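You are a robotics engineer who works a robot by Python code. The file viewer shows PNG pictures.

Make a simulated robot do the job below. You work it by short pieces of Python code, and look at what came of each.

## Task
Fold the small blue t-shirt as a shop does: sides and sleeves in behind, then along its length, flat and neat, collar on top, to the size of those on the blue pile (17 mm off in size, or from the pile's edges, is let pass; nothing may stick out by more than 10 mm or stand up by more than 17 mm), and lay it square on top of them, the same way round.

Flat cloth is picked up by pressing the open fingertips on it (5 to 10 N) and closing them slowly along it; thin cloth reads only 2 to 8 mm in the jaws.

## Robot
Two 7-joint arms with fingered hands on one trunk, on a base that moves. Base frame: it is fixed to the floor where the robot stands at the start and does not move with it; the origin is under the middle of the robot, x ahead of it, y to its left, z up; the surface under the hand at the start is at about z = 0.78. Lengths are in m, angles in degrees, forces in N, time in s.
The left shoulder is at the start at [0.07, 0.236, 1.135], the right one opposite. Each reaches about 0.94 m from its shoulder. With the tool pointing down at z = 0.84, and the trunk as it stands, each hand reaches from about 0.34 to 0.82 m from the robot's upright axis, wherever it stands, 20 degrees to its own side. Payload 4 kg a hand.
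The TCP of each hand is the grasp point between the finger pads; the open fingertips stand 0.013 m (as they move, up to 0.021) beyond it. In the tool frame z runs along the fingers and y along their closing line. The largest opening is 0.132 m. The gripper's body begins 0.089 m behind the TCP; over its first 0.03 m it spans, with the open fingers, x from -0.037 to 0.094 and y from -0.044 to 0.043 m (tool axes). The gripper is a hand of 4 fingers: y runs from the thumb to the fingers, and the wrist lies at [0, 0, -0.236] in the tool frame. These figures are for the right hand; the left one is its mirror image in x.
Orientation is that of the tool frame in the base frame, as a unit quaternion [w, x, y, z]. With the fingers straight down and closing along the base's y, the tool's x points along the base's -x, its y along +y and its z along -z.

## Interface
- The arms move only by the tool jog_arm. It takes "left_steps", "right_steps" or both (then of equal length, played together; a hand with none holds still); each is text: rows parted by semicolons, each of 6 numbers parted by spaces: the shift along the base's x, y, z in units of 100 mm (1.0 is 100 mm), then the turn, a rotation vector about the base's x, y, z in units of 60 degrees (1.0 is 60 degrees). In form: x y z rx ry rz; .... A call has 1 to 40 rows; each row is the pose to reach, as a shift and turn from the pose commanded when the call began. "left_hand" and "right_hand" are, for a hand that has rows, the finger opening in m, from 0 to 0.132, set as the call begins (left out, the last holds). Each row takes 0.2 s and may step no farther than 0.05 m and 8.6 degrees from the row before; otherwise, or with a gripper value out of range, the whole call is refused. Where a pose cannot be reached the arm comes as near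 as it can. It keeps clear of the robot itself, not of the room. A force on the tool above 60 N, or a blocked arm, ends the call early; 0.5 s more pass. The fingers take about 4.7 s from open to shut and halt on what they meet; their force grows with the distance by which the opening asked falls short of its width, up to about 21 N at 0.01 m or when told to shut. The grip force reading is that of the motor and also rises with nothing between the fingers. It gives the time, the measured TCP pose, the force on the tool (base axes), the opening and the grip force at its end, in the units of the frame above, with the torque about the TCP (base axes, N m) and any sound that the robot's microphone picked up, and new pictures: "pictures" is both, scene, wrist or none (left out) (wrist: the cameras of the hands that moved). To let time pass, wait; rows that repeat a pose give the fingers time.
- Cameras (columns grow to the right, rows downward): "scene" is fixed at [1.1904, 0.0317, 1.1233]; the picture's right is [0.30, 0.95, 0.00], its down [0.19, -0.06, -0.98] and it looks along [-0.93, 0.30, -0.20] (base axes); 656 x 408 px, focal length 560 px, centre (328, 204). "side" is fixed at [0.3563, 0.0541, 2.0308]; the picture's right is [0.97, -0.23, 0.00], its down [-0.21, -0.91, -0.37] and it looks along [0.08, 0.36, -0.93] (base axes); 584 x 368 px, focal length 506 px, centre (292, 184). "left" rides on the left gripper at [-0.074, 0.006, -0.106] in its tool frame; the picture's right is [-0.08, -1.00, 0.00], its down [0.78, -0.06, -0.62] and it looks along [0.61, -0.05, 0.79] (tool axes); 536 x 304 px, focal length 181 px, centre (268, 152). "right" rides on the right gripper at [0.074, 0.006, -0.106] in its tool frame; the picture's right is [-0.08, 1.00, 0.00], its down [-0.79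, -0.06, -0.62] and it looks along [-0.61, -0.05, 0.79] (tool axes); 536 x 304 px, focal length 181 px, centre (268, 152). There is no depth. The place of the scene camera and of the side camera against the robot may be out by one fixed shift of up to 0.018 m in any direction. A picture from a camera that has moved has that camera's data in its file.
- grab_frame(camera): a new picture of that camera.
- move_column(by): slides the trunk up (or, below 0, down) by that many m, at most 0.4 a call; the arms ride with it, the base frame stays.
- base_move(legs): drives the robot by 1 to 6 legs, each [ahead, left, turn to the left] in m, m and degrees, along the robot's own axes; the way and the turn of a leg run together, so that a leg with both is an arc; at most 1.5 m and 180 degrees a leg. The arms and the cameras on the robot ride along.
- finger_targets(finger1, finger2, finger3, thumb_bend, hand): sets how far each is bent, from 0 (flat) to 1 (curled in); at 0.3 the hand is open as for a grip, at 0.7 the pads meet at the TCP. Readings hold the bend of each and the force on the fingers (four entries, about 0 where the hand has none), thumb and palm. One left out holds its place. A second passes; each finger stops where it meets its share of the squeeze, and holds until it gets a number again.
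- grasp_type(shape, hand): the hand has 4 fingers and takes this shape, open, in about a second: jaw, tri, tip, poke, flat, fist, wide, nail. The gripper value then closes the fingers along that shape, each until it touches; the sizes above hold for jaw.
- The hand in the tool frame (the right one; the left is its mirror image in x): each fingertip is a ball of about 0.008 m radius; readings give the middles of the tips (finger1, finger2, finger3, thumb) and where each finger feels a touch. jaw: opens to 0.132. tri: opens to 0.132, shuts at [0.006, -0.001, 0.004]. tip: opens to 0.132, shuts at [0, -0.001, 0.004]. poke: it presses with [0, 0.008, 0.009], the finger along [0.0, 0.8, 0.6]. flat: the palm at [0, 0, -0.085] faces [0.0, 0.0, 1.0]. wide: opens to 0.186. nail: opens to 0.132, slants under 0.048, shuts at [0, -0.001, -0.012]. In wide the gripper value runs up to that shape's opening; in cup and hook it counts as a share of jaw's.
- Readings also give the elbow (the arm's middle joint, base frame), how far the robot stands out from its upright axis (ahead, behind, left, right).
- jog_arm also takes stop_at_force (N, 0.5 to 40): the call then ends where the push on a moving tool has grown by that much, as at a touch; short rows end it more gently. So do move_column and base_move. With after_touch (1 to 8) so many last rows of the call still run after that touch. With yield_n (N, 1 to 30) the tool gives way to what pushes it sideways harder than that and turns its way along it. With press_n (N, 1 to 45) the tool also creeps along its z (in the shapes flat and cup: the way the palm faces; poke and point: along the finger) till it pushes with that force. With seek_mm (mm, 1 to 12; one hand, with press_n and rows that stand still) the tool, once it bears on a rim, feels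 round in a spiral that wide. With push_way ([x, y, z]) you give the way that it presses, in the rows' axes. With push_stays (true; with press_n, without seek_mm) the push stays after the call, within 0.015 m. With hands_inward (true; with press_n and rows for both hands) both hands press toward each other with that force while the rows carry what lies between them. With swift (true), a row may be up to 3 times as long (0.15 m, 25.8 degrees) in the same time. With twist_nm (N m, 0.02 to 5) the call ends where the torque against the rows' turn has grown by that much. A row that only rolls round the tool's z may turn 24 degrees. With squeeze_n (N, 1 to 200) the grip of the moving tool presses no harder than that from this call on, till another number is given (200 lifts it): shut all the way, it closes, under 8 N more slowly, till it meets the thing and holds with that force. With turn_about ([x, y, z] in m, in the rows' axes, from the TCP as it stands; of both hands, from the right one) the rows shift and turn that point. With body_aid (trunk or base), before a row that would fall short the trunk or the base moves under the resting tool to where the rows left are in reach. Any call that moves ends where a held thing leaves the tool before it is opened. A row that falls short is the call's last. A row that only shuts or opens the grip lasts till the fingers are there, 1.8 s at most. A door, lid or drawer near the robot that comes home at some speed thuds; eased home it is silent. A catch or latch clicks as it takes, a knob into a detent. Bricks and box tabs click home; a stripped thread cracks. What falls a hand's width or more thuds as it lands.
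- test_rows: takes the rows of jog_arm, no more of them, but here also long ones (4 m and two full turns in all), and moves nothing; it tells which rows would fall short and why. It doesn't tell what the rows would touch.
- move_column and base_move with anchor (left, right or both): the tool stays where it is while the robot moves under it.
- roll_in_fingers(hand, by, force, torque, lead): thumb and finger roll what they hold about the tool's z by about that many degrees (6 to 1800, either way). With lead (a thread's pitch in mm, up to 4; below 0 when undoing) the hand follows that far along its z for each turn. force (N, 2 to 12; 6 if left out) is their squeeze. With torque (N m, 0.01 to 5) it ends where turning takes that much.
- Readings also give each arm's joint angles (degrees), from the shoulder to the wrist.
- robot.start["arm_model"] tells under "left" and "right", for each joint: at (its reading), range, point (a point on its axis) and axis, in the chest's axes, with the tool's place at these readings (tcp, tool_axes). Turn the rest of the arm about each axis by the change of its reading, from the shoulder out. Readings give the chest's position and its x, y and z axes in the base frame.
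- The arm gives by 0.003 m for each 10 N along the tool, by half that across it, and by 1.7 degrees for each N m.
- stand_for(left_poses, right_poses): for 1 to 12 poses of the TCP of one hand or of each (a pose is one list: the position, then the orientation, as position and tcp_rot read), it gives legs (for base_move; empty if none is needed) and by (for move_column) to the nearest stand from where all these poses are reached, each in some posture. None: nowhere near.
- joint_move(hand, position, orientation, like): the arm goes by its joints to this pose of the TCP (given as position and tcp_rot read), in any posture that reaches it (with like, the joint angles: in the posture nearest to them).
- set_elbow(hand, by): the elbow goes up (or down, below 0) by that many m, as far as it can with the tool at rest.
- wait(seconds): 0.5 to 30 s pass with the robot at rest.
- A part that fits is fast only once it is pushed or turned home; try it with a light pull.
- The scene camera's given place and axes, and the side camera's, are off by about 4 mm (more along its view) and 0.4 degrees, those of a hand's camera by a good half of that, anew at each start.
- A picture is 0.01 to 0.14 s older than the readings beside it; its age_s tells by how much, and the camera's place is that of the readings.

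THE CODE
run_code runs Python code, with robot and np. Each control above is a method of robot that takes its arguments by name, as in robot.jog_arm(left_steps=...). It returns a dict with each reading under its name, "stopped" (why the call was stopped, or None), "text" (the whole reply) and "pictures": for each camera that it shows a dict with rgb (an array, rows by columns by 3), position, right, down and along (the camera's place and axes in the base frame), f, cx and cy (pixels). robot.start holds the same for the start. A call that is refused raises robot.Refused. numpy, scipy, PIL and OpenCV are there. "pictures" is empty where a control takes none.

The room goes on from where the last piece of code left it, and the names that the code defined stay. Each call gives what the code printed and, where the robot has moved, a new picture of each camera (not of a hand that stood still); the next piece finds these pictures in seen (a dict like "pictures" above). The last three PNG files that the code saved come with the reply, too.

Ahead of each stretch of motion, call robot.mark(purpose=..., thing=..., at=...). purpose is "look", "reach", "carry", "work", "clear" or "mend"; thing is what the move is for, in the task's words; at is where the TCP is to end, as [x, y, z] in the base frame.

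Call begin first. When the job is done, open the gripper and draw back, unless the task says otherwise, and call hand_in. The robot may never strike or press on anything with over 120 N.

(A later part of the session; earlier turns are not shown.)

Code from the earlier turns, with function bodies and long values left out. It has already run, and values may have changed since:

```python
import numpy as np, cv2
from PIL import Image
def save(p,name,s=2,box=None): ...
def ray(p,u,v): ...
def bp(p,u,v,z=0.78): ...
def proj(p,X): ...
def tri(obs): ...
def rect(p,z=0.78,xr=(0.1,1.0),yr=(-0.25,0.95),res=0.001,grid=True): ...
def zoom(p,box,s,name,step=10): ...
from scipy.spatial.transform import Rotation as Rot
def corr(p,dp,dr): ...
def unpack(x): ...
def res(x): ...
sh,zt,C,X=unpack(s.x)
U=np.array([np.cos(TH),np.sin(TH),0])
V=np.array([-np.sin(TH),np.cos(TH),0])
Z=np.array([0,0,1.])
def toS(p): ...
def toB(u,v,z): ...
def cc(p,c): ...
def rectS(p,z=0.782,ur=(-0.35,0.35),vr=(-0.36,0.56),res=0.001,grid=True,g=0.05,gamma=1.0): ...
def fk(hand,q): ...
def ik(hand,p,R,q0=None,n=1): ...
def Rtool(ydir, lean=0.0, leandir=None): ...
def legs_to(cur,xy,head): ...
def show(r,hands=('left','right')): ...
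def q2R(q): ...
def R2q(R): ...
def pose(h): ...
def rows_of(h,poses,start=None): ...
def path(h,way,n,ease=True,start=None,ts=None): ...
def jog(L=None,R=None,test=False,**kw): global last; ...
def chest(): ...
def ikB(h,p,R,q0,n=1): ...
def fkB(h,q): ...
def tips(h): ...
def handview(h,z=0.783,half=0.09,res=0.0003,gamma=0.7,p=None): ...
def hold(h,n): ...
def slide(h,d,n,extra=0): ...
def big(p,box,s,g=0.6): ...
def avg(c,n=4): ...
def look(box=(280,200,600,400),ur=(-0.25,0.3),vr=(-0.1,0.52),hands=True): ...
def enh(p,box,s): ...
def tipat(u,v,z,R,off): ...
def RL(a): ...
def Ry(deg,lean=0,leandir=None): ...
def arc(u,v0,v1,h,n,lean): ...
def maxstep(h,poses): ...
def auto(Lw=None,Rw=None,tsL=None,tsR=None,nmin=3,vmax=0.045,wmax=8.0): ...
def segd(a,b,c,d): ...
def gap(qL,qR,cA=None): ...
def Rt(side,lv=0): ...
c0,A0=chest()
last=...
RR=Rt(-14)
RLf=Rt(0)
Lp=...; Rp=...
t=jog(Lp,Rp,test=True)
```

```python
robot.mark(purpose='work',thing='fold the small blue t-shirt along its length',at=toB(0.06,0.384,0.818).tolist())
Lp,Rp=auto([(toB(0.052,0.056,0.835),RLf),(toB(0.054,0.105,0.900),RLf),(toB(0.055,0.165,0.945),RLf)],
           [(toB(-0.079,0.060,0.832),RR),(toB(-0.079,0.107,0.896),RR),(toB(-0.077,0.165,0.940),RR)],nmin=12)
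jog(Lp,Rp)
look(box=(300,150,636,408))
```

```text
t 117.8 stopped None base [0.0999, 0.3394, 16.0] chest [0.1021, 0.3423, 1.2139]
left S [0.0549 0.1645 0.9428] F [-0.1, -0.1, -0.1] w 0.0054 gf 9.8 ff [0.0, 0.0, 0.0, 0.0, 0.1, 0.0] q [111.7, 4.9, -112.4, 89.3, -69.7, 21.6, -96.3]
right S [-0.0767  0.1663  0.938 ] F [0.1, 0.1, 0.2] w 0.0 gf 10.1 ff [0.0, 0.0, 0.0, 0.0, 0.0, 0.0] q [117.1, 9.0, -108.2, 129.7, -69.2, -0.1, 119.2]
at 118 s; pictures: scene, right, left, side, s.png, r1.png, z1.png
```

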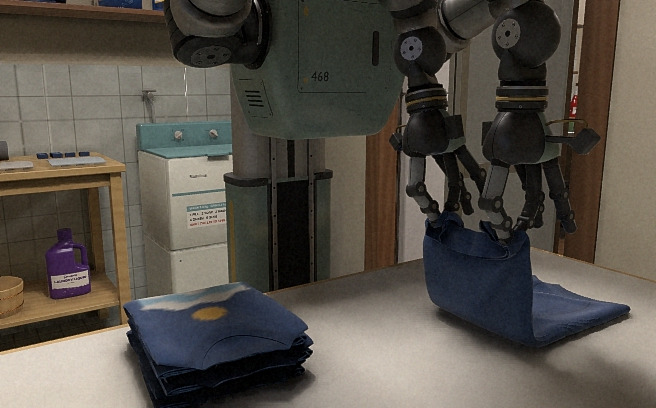

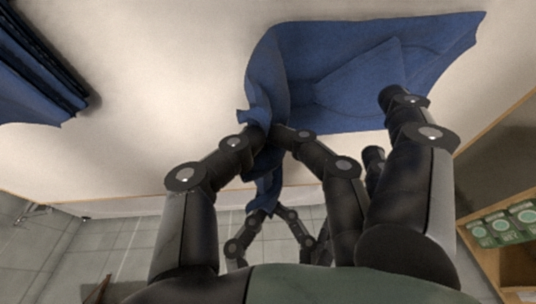

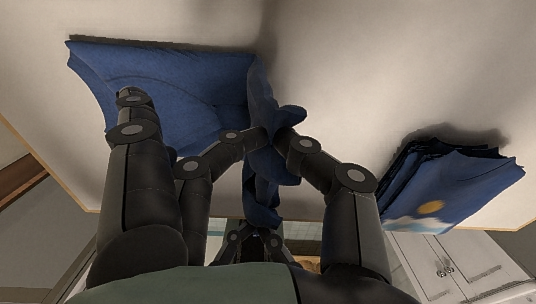

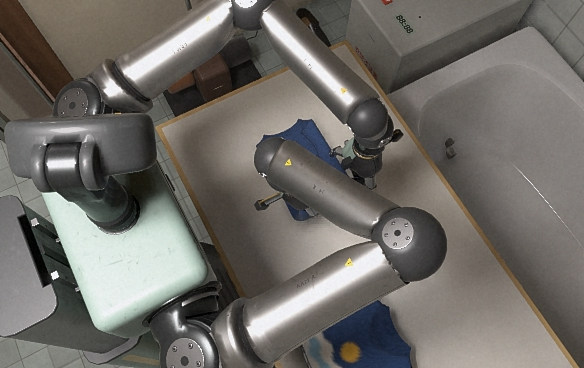

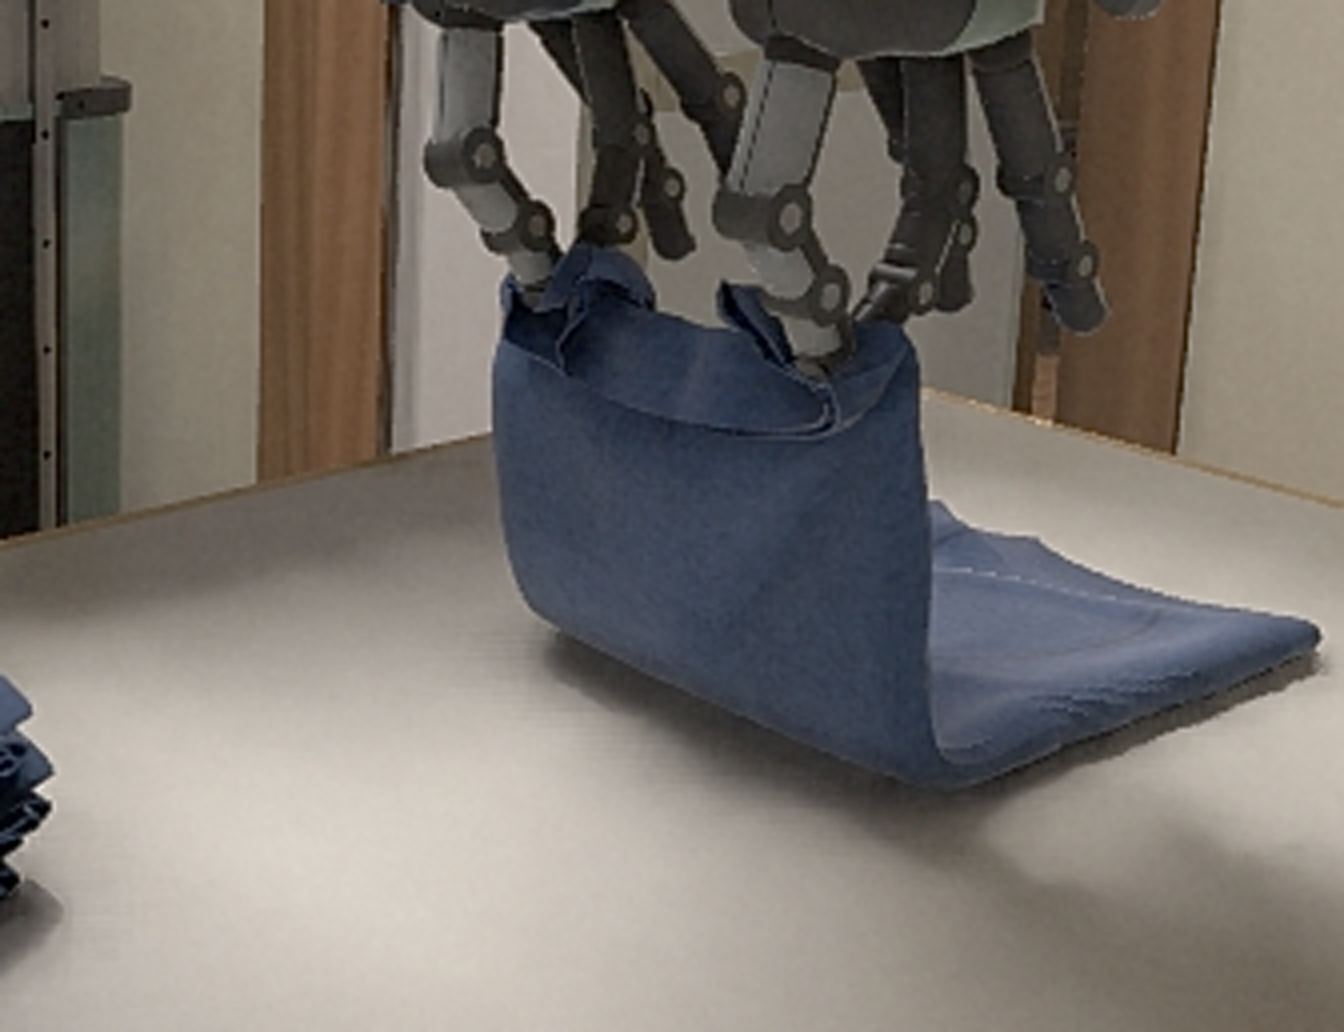

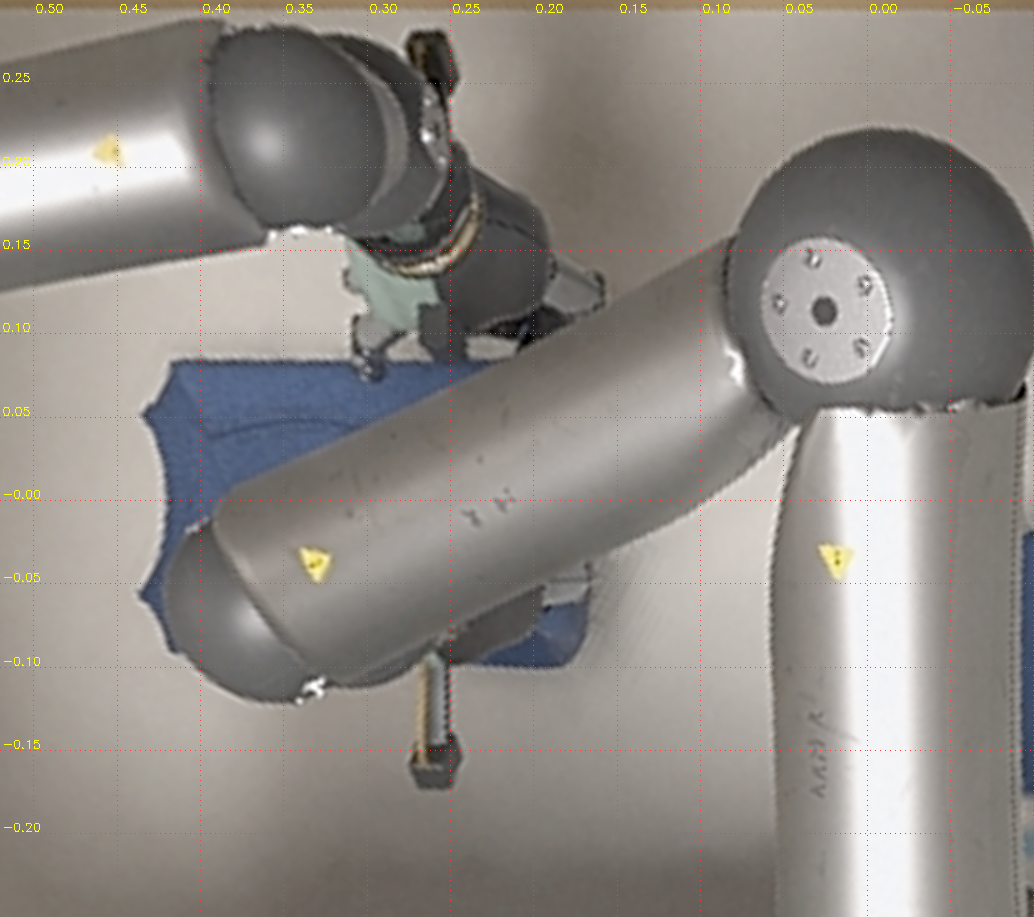

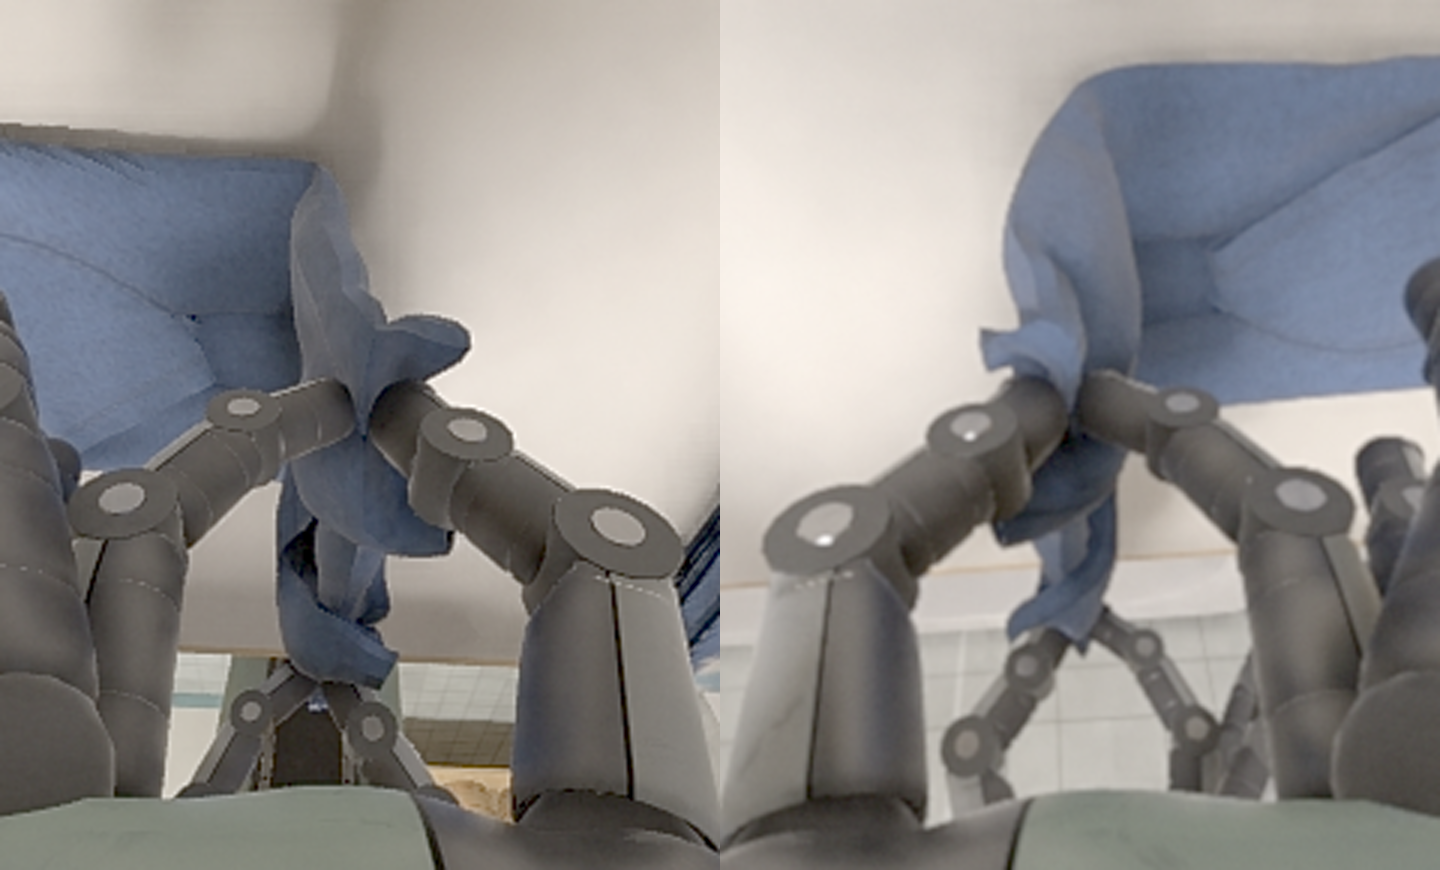

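```python
show(last)
print('base edge',[bp(C['side'],*uv,0.2).round(3) for uv in[(209,341),(252,367)]])
robot.mark(purpose='work',thing='fold the small blue t-shirt along its length',at=toB(0.06,0.384,0.818).tolist())
last=robot.base_move(legs=[[0,0.08,0]]); show(last); print(toS(last['robot x, y, heading']))
Lw=[(toB(0.057,0.300,0.925),RLf),(toB(0.059,0.352,0.872),RLf),(toB(0.060,0.378,0.822),RLf)]
Rw=[(toB(-0.075,0.300,0.921),RR),(toB(-0.074,0.350,0.869),RR),(toB(-0.073,0.375,0.819),RR)]
Lp,Rp=auto(Lw,Rw,nmin=12)
t=jog(Lp,Rp,test=True)
if 'every row' in t['text'] and not last['stopped']:
    jog(Lp,Rp)
look(box=(400,180,656,380))
```

```text
t 117.8 stopped None base [0.0999, 0.3394, 16.0] chest [0.1021, 0.3423, 1.2139]
left S [0.0549 0.1645 0.9428] F [-0.1, -0.1, -0.1] w 0.0054 gf 9.8 ff [0.0, 0.0, 0.0, 0.0, 0.1, 0.0] q [111.7, 4.9, -112.4, 89.3, -69.7, 21.6, -96.3]
right S [-0.0767  0.1663  0.938 ] F [0.1, 0.1, 0.2] w 0.0 gf 10.1 ff [0.0, 0.0, 0.0, 0.0, 0.0, 0.0] q [117.1, 9.0, -108.2, 129.7, -69.2, -0.1, 119.2]
base edge [array([0.11 , 0.264, 0.2  ]), array([0.238, 0.147, 0.2  ])]
t 119.5 stopped None base [0.0768, 0.4193, 16.1] chest [0.0813, 0.4187, 1.2139]
left S [0.0553 0.2437 0.9429] F [-0.6, -0.1, -0.1] w 0.0054 gf 9.4 ff [0.0, 0.0, 0.1, 0.0, 0.0, 0.1] q [111.8, 4.8, -112.4, 89.3, -69.9, 21.7, -96.3]
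right S [-0.0775  0.245   0.937 ] F [0.3, 0.0, 0.2] w 0.0 gf 9.6 ff [0.1, 0.0, 0.0, 0.0, 0.0, 0.0] q [117.1, 8.8, -108.2, 129.7, -69.3, 0.0, 119.3]
[-0.46813234  0.25888102 16.1       ]
every row is in reach
left fingertips at the last pose, as now bent (base frame): [[0.552, 0.765, 0.82], [0.551, 0.683, 0.818], [0.51, 0.746, 0.818], [0.556, 0.665, 0.819]]
right fingertips at the last pose, as now bent (base frame): [[0.384, 0.707, 0.81], [0.426, 0.644, 0.814], [0.427, 0.719, 0.821], [0.43, 0.626, 0.816]]
t 122.5 stopped None base [0.0768, 0.4191, 16.1] chest [0.0808, 0.4194, 1.2131]
left S [0.0589 0.3783 0.8221] F [0.0, 0.0, 0.2] w 0.0054 gf 9.7 ff [0.0, 0.0, 0.0, 0.0, 0.1, 0.0] q [102.3, 21.2, -122.4, 97.0, -61.3, 7.7, -105.9]
right S [-0.0733  0.3755  0.8193] F [0.1, 0.2, 0.7] w 0.0 gf 10.6 ff [0.1, 0.0, 0.0, 0.0, 0.0, 0.0] q [101.6, -15.5, -115.7, 102.1, -65.9, -7.4, 116.9]
at 123 s; pictures: scene, right, left, side, s.png, r1.png, z1.png
```

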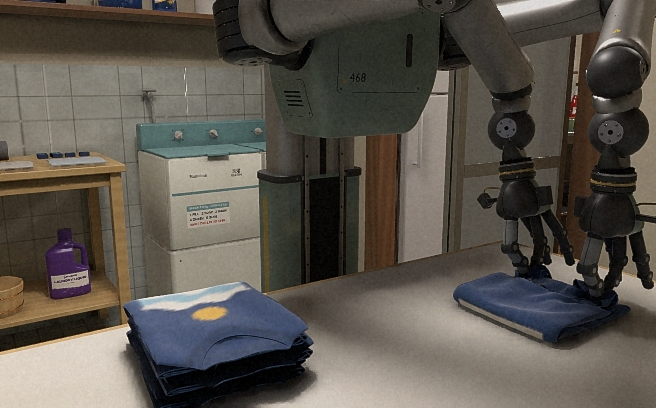

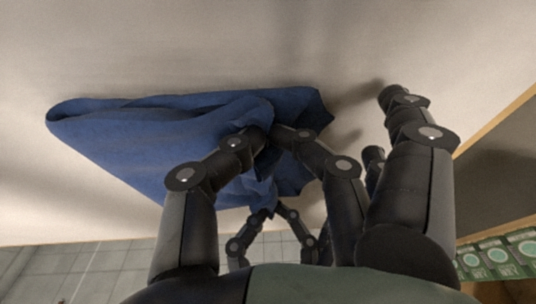

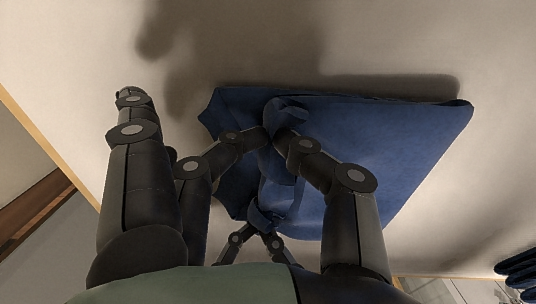

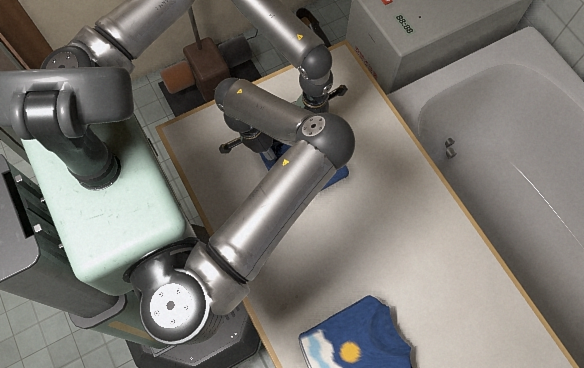

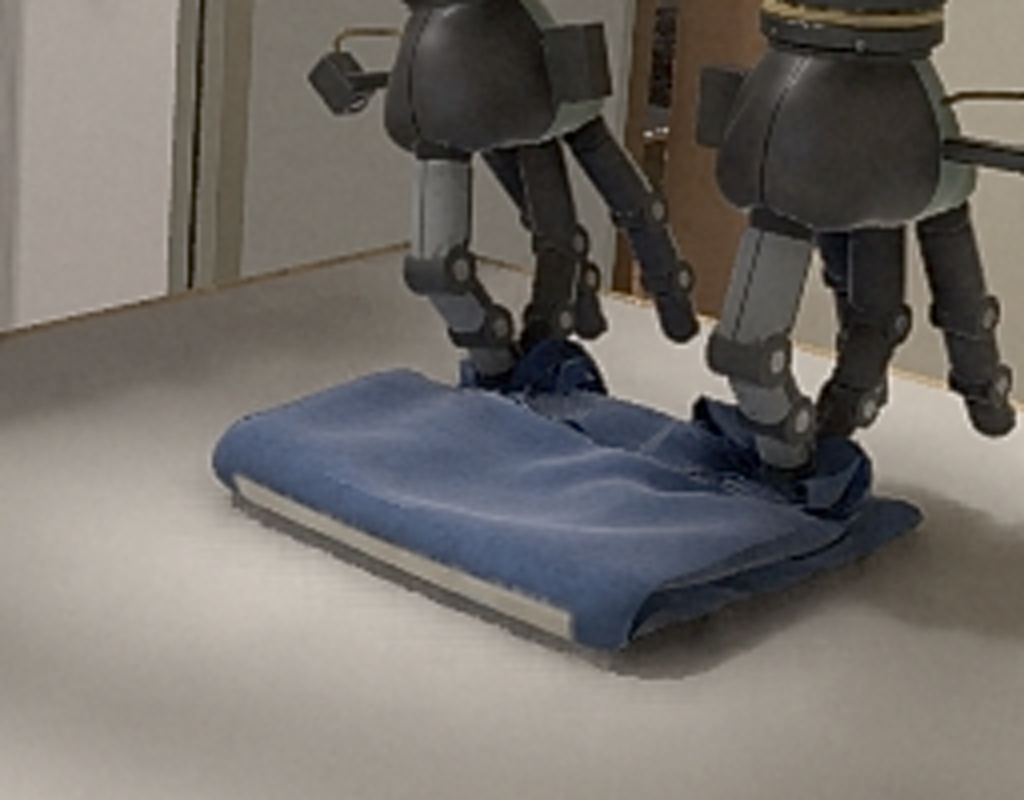

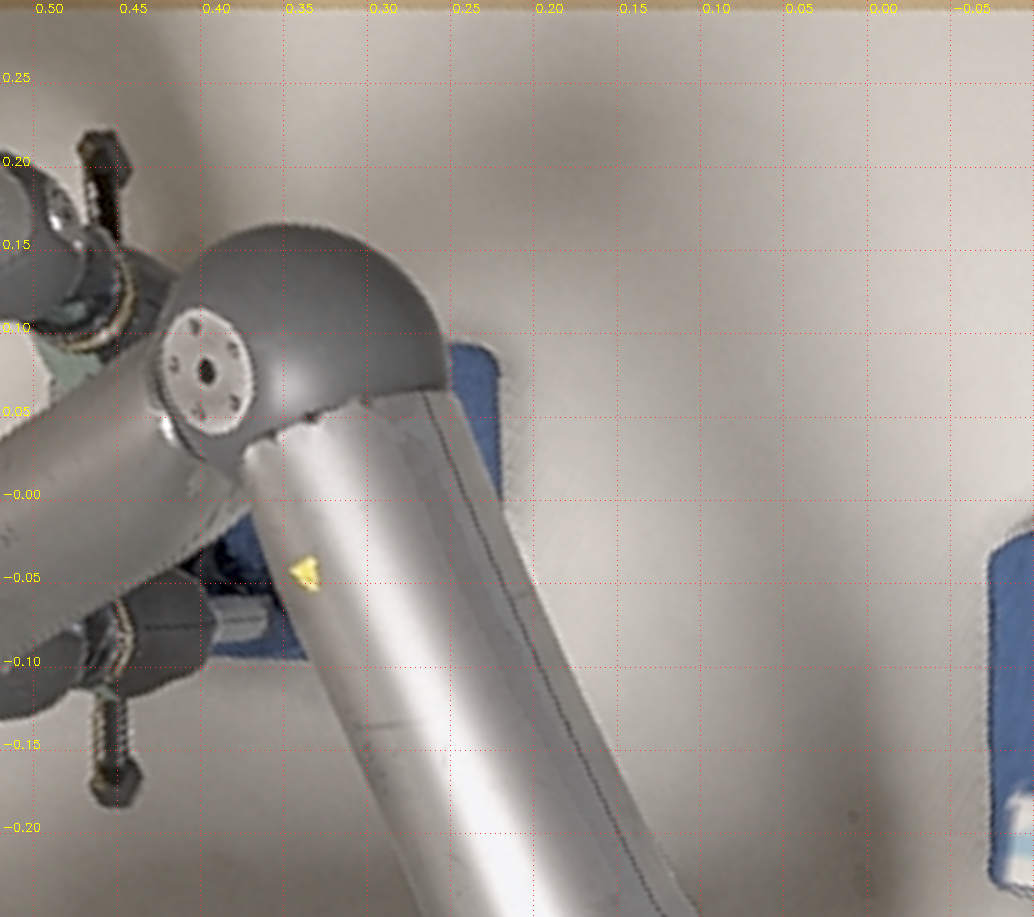

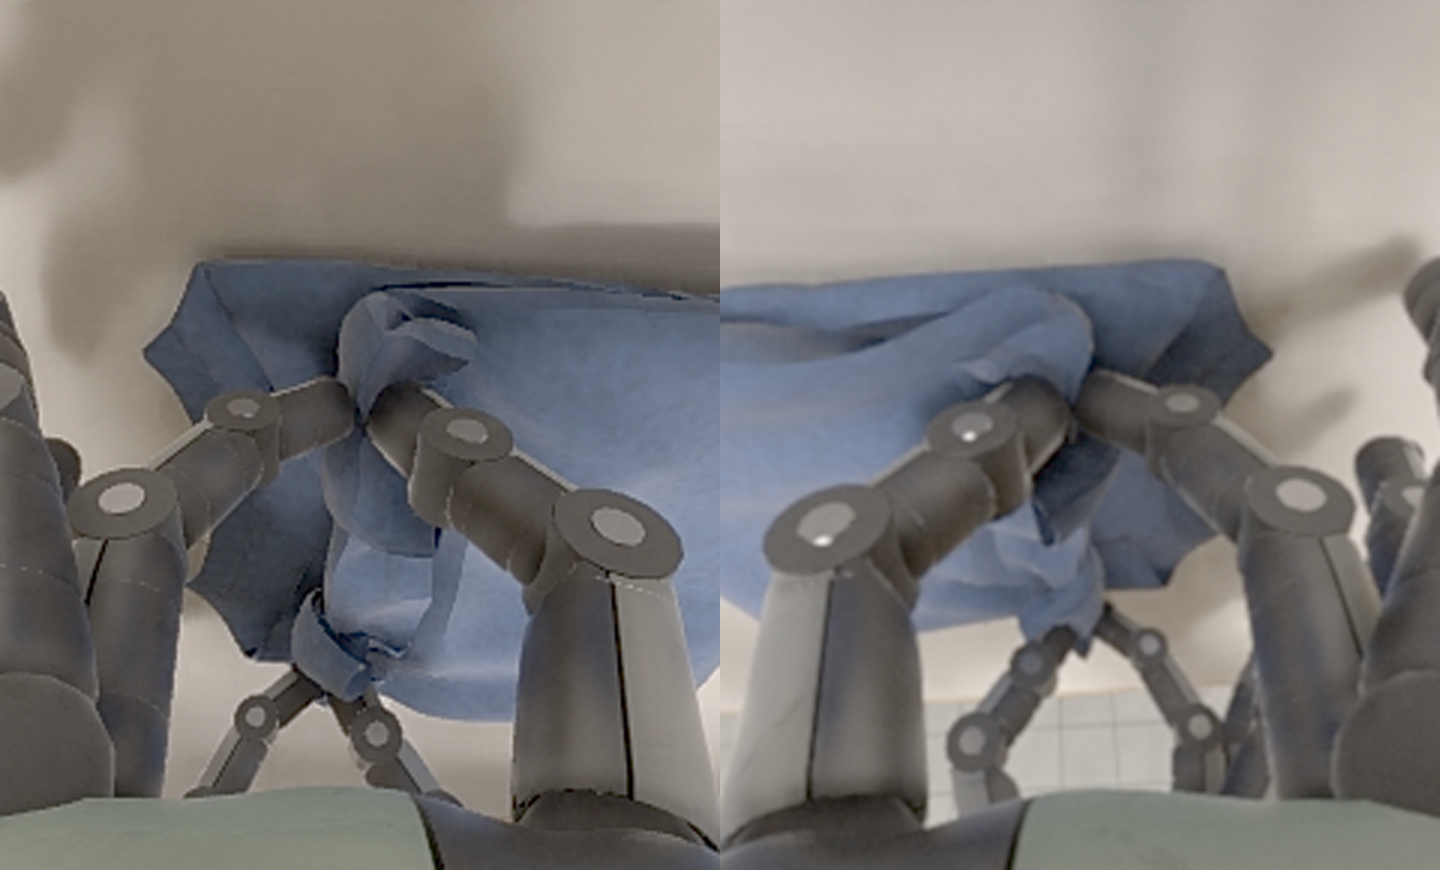

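```python
pl=avg('left',6); pr=avg('right',6); ps=avg('scene',6)
kw=dict(ur=(-0.14,0.12),vr=(0.17,0.49),res=0.0005,g=0.02,gamma=0.6)
Image.fromarray(np.vstack([np.hstack([rectS(pl,z=0.785,**kw)[:520,:640],rectS(pr,z=0.785,**kw)[:520,:640]]),np.hstack([rectS(pl,z=0.797,**kw)[:520,:640],rectS(pr,z=0.797,**kw)[:520,:640]])])).save('r1.png')
```

```text
at 123 s; pictures: r1.png
```

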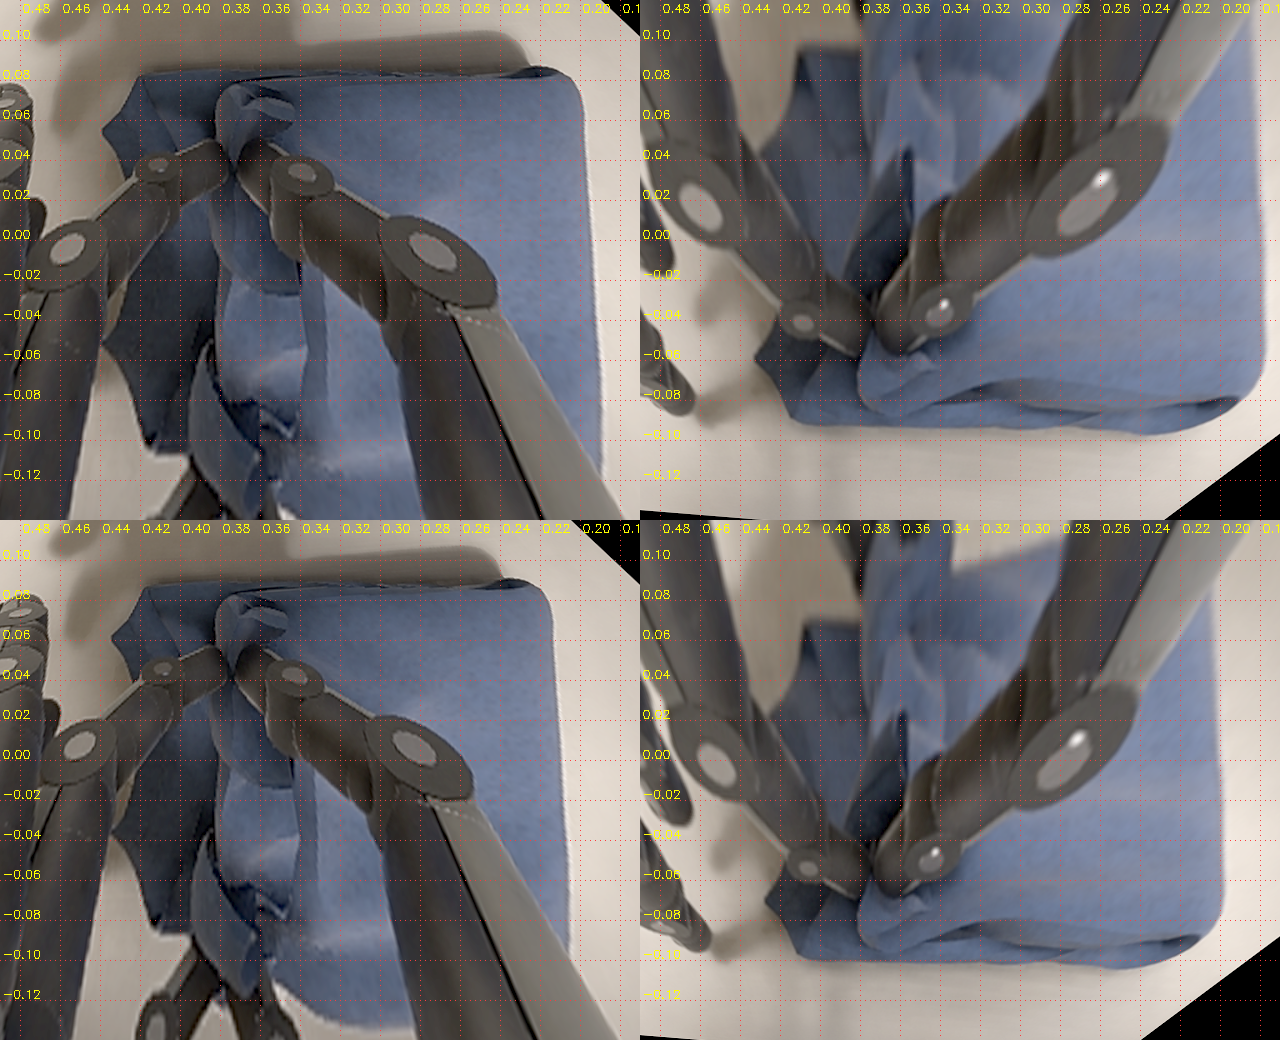

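```python
robot.mark(purpose='clear',thing='hem of the small blue t-shirt',at=toB(0.05,0.37,0.85).tolist())
Lp,Rp=auto([(toB(0.059,0.379,0.826),RLf),(toB(0.052,0.372,0.855),Rt(0,-6))],[(toB(-0.073,0.376,0.823),RR),(toB(-0.068,0.370,0.853),Rt(-14,-6))],[0,0.45,1],[0,0.45,1],nmin=7)
jog(Lp,Rp,left_hand=0.05,right_hand=0.05)
look(box=(430,220,656,380))
```

```text
t 124.6 stopped None base [0.0768, 0.4191, 16.1] chest [0.0811, 0.4195, 1.2131]
left S [0.0531 0.372  0.8545] F [-0.1, 0.4, 0.1] w 0.05 gf 0.1 ff [0.0, 0.1, 0.1, 0.0, 0.1, 0.1] q [105.8, 17.0, -121.0, 97.6, -67.7, 10.3, -101.6]
right S [-0.0675  0.37    0.8527] F [-0.2, 0.5, 0.2] w 0.0497 gf 0.0 ff [0.0, 0.0, 0.0, 0.0, 0.0, 0.0] q [104.2, -8.2, -112.2, 109.6, -63.9, -10.3, 117.5]
at 125 s; pictures: scene, right, left, side, s.png, r1.png, z1.png
```

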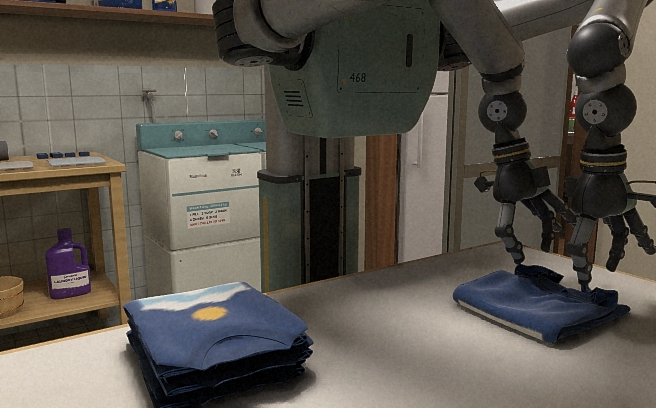

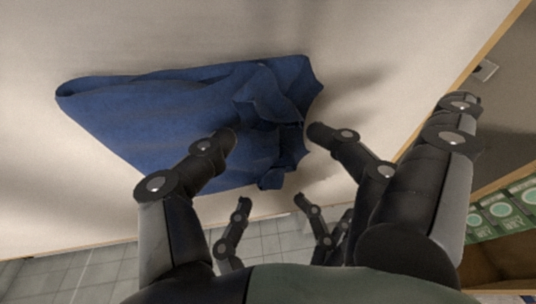

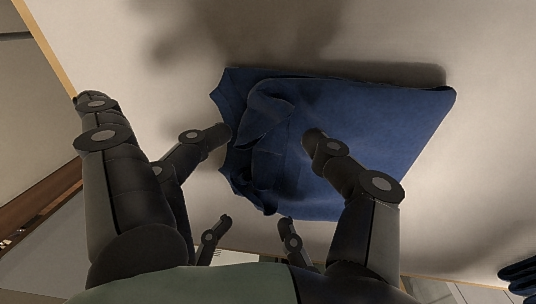

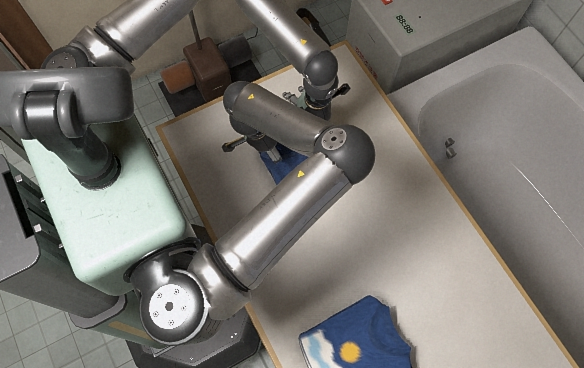

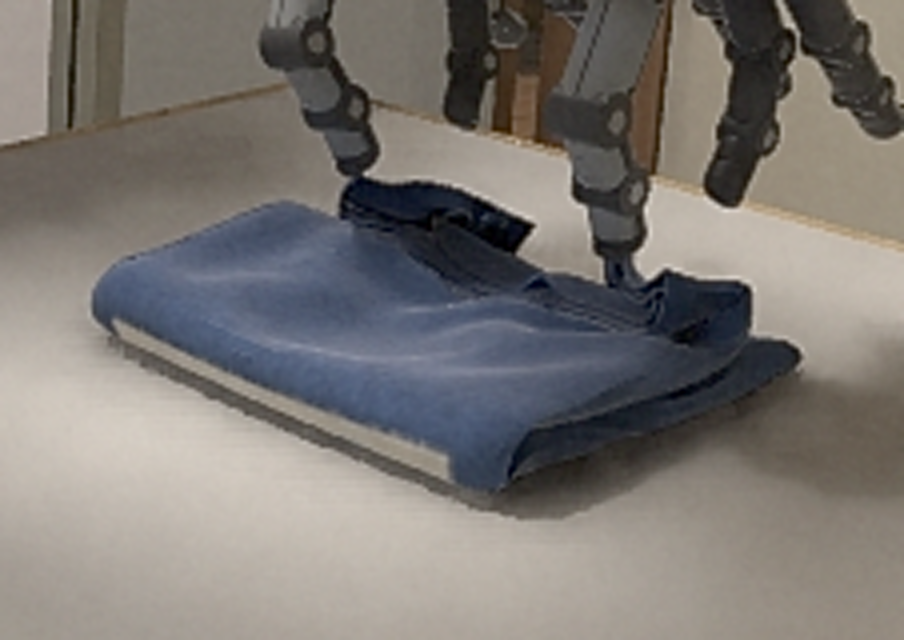

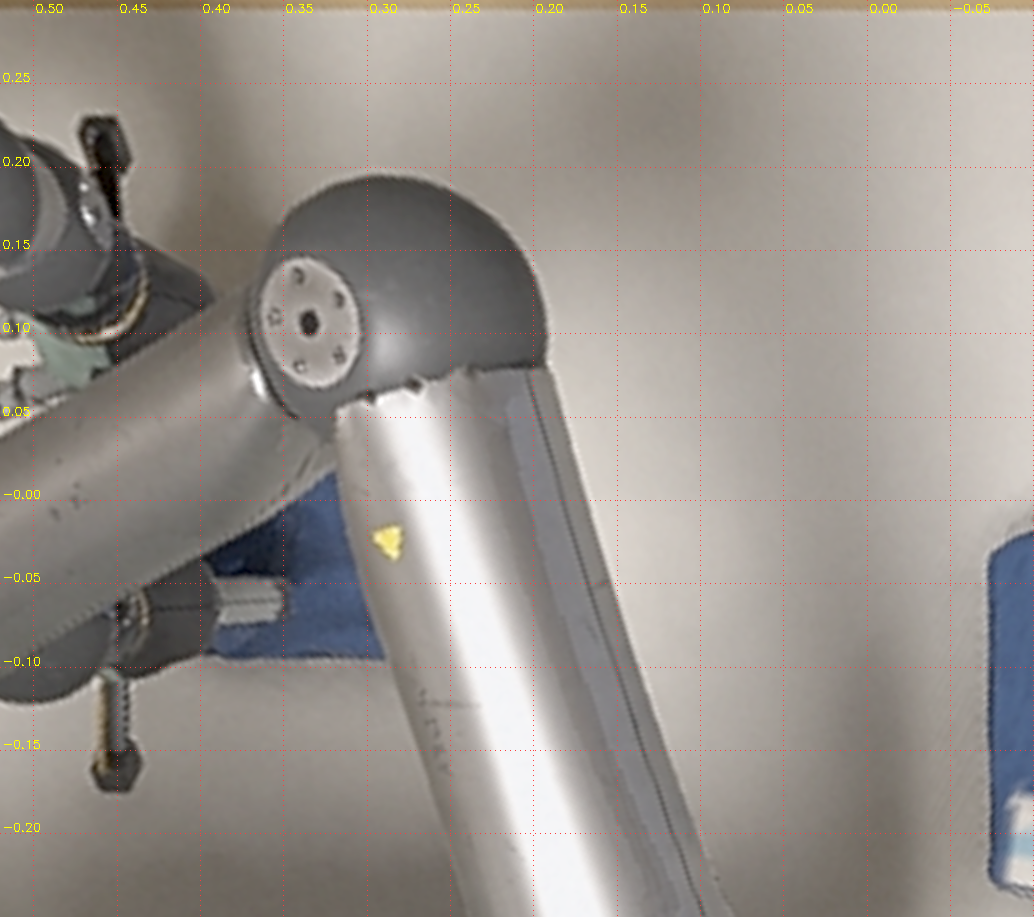

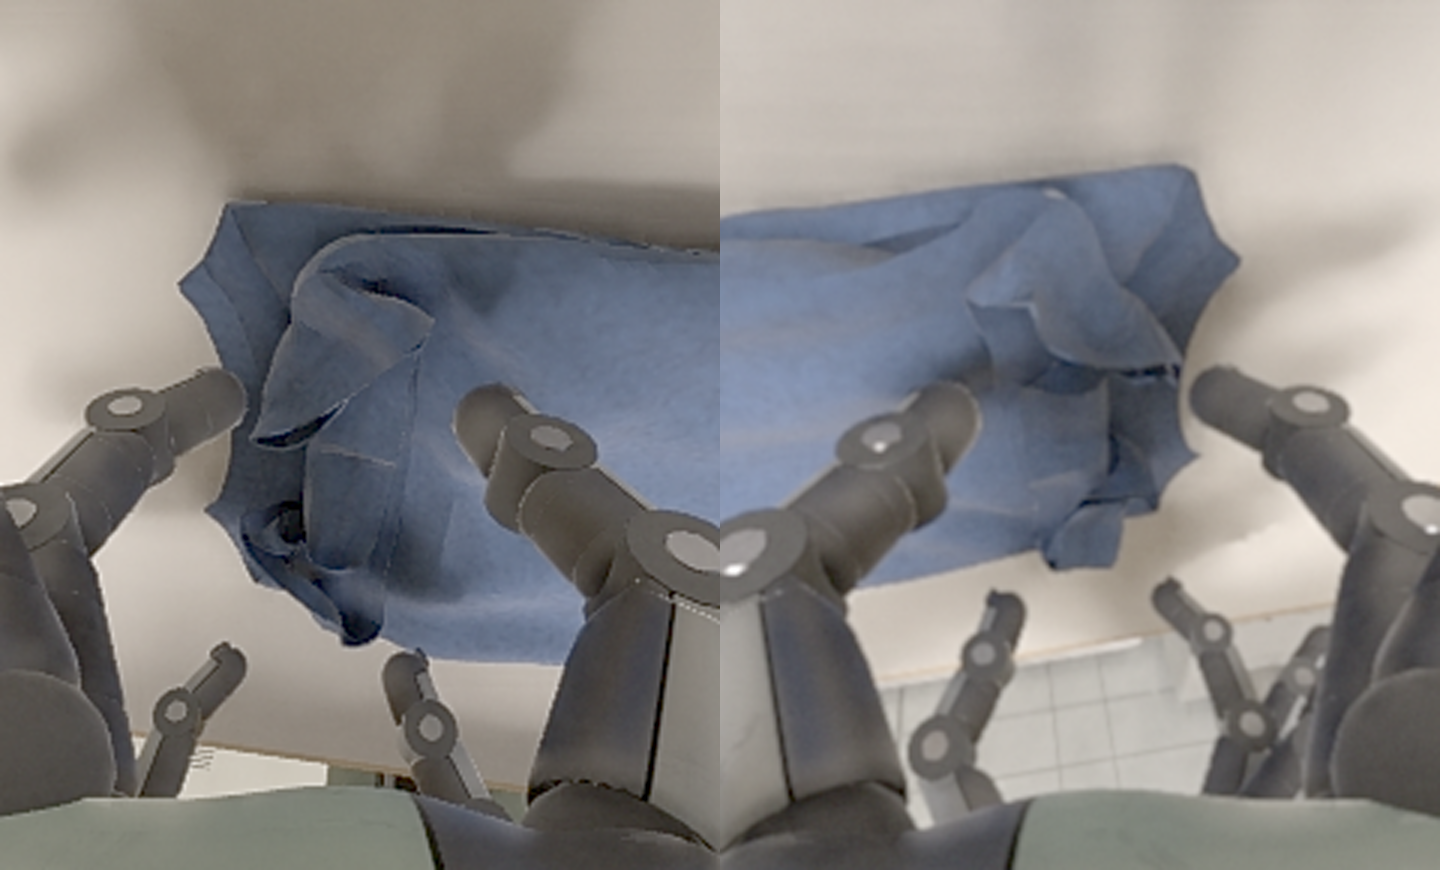

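```python
def hc(h,n=6):
    p=avg(h,n)
    if h=='right': p['cx']=p['cx']+2.0; p['cy']=p['cy']-2.5
    return p
pl=hc('left'); pr=hc('right'); ps=avg('scene',6)
for n,o in [('near tail corner',[(pr,233.3,100),(pl,274,210)]),('far tail corner',[(pl,294,106.7),(pr,258.3,181.7)]),('neckF',[(pl,209.5,95),(pr,309,152)]),('neckN',[(pl,218.5,170),(pr,323.5,87)]),('far flap tip',[(pl,233.5,147),(pr,272,166)]),('near flap tip',[(pl,232,172),(pr,303,122)])]:
    Xp,e=tri(o); print(n,toS(Xp).round(4),e)
p=dict(ps); p['rgb']=(255*(p['rgb']/255.)**0.55); zoom(p,(490,250,640,350),9,'z1.png')
# where would the top face lie? project a few heights along the stroke lines
for u in(-0.06,0.05):
    print(u,[(z,proj(ps,toB(u,0.33,z)).round(0).tolist()) for z in(0.795,0.805,0.815)])
print('near edge',[(z,proj(ps,toB(-0.088,0.32,z)).round(0).tolist()) for z in(0.795,0.805,0.815)])
print('far edge',[(z,proj(ps,toB(0.083,0.32,z)).round(0).tolist()) for z in(0.785,0.795,0.805,0.815)])
```

```text
near tail corner [-0.0799  0.3515  0.8188] [array([ 6. , -1.1]), array([3.4, 1. ])]
far tail corner [0.0638 0.3511 0.8137] [array([3.5, 0.6]), array([ 2.1, -0.5])]
neckF [0.0544 0.4328 0.7847] [array([ 5.8, -0.1]), array([3.9, 0.6])]
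neckN [-0.0532  0.4356  0.7828] [array([ 2.6, -0.4]), array([3.6, 0.3])]
far flap tip [0.021  0.3872 0.8232] [array([18.7,  1.7]), array([14.9,  1.1])]
near flap tip [-0.0312  0.4104  0.8054] [array([ 2.6, -0.2]), array([3.1, 0.2])]
-0.06 [(0.795, [516.0, 288.0]), (0.805, [517.0, 283.0]), (0.815, [517.0, 277.0])]
0.05 [(0.795, [578.0, 310.0]), (0.805, [578.0, 304.0]), (0.815, [579.0, 297.0])]
near edge [(0.795, [498.0, 285.0]), (0.805, [499.0, 279.0]), (0.815, [499.0, 273.0])]
far edge [(0.785, [594.0, 326.0]), (0.795, [595.0, 319.0]), (0.805, [595.0, 312.0]), (0.815, [596.0, 306.0])]
at 125 s; pictures: z1.png
```

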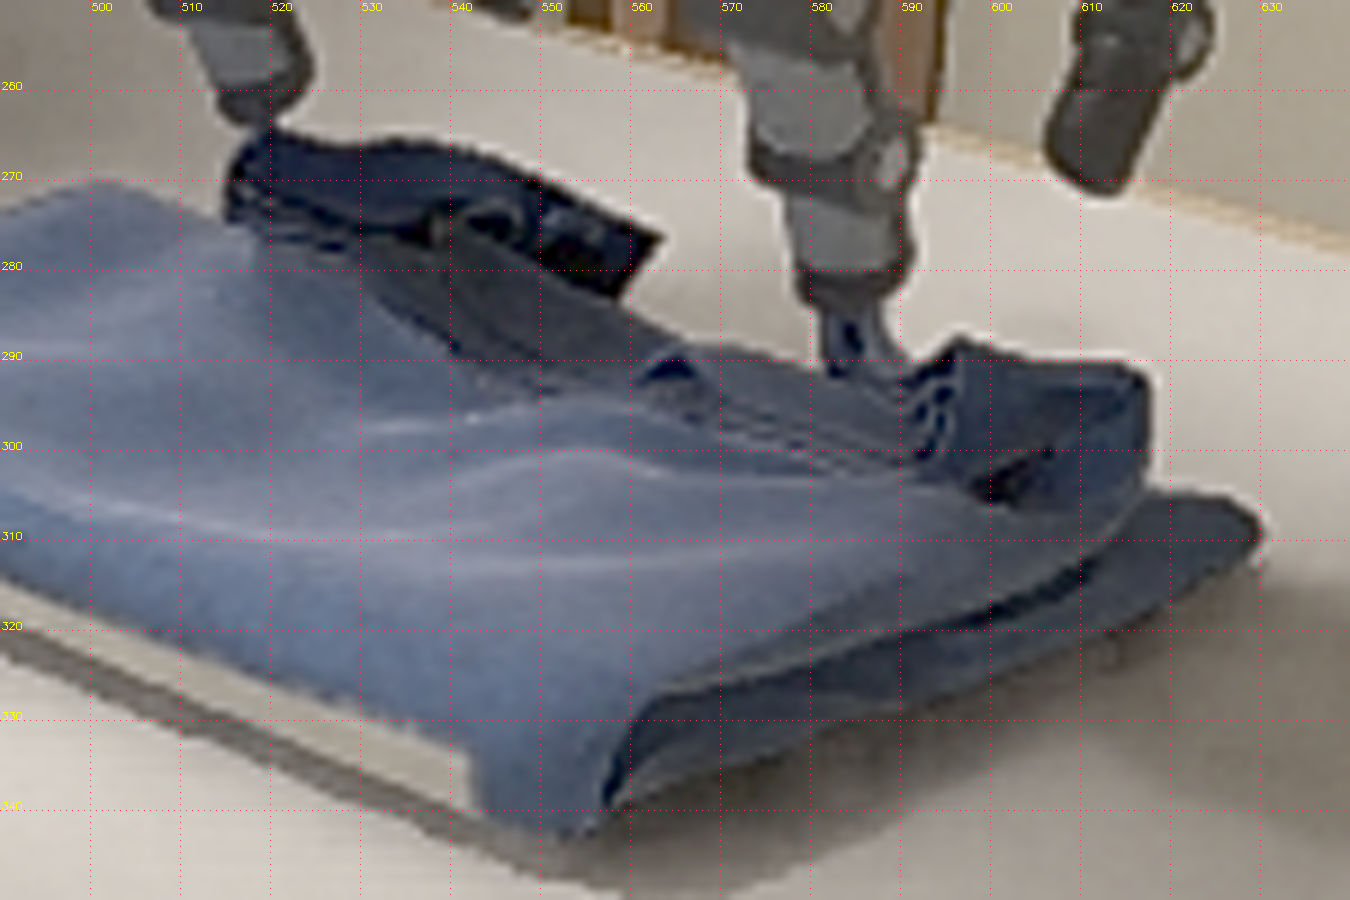

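```python
robot.mark(purpose='mend',thing='smooth the turned-back hem',at=toB(0.047,0.314,0.804).tolist())
RA=Rt(0,-8); RB=Rt(-18,-8)
Lp,Rp=auto([(toB(0.048,0.318,0.845),RA),(toB(0.047,0.313,0.822),RA),(toB(0.047,0.313,0.803),RA)],[(toB(-0.066,0.318,0.847),RB),(toB(-0.064,0.313,0.824),RB),(toB(-0.064,0.313,0.803),RB)],[0,0.5,0.75,1],[0,0.5,0.75,1],nmin=10)
t=jog(Lp,Rp,test=True)
if 'every row' in t['text']:
    jog(Lp,Rp,left_hand=0.013,right_hand=0.013)
    print(tips('left').round(4),tips('right').round(4),last['left_bend'],last['right_bend'])
    if not last['stopped']:
        for h in('left','right'):
            last=robot.finger_targets(finger2=0.2,hand=h); print(tips(h).round(4),last[h+'_bend'])
look(box=(430,220,656,380))
```

```text
every row is in reach
left fingertips at the last pose, as now bent (base frame): [[0.554, 0.711, 0.827], [0.549, 0.643, 0.804], [0.509, 0.701, 0.83], [0.567, 0.578, 0.795]]
right fingertips at the last pose, as now bent (base frame): [[0.399, 0.671, 0.822], [0.443, 0.613, 0.803], [0.441, 0.682, 0.836], [0.462, 0.548, 0.795]]
t 127.1 stopped None base [0.0768, 0.4191, 16.1] chest [0.0807, 0.4181, 1.2137]
left S [0.0467 0.3116 0.8053] F [0.2, 0.7, 6.2] w 0.013 gf 0.0 ff [0.0, 0.0, 0.0, 0.0, 0.0, 0.0] q [99.8, 5.0, -122.6, 88.6, -66.3, 9.3, -98.0]
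right S [-0.0643  0.3116  0.8048] F [0.8, -0.3, 5.6] w 0.0122 gf 0.0 ff [0.1, 0.0, 0.1, 0.0, 0.0, 0.0] q [99.7, -1.6, -120.5, 116.9, -58.9, -24.2, 116.2]
[[0.0694 0.4114 0.8307]
 [0.0471 0.3269 0.8019]
 [0.0242 0.4078 0.8256]
 [0.0472 0.2989 0.8001]] [[-0.0899  0.4127  0.8232]
 [-0.0632  0.3261  0.8022]
 [-0.0462  0.411   0.8367]
 [-0.0639  0.2972  0.8   ]] [0.02, 0.67, 0.04, 0.66] [0.01, 0.67, 0.01, 0.66]
[[0.07   0.4116 0.831 ]
 [0.0468 0.3436 0.8021]
 [0.0248 0.408  0.826 ]
 [0.0476 0.2991 0.8004]] [0.02, 0.55, 0.05, 0.67]
[[-0.0898  0.4132  0.8235]
 [-0.0618  0.3434  0.8016]
 [-0.0462  0.4115  0.837 ]
 [-0.0631  0.2964  0.8011]] [0.01, 0.56, 0.01, 0.66]
at 131 s; pictures: scene, right, left, side, s.png, r1.png, z1.png
```

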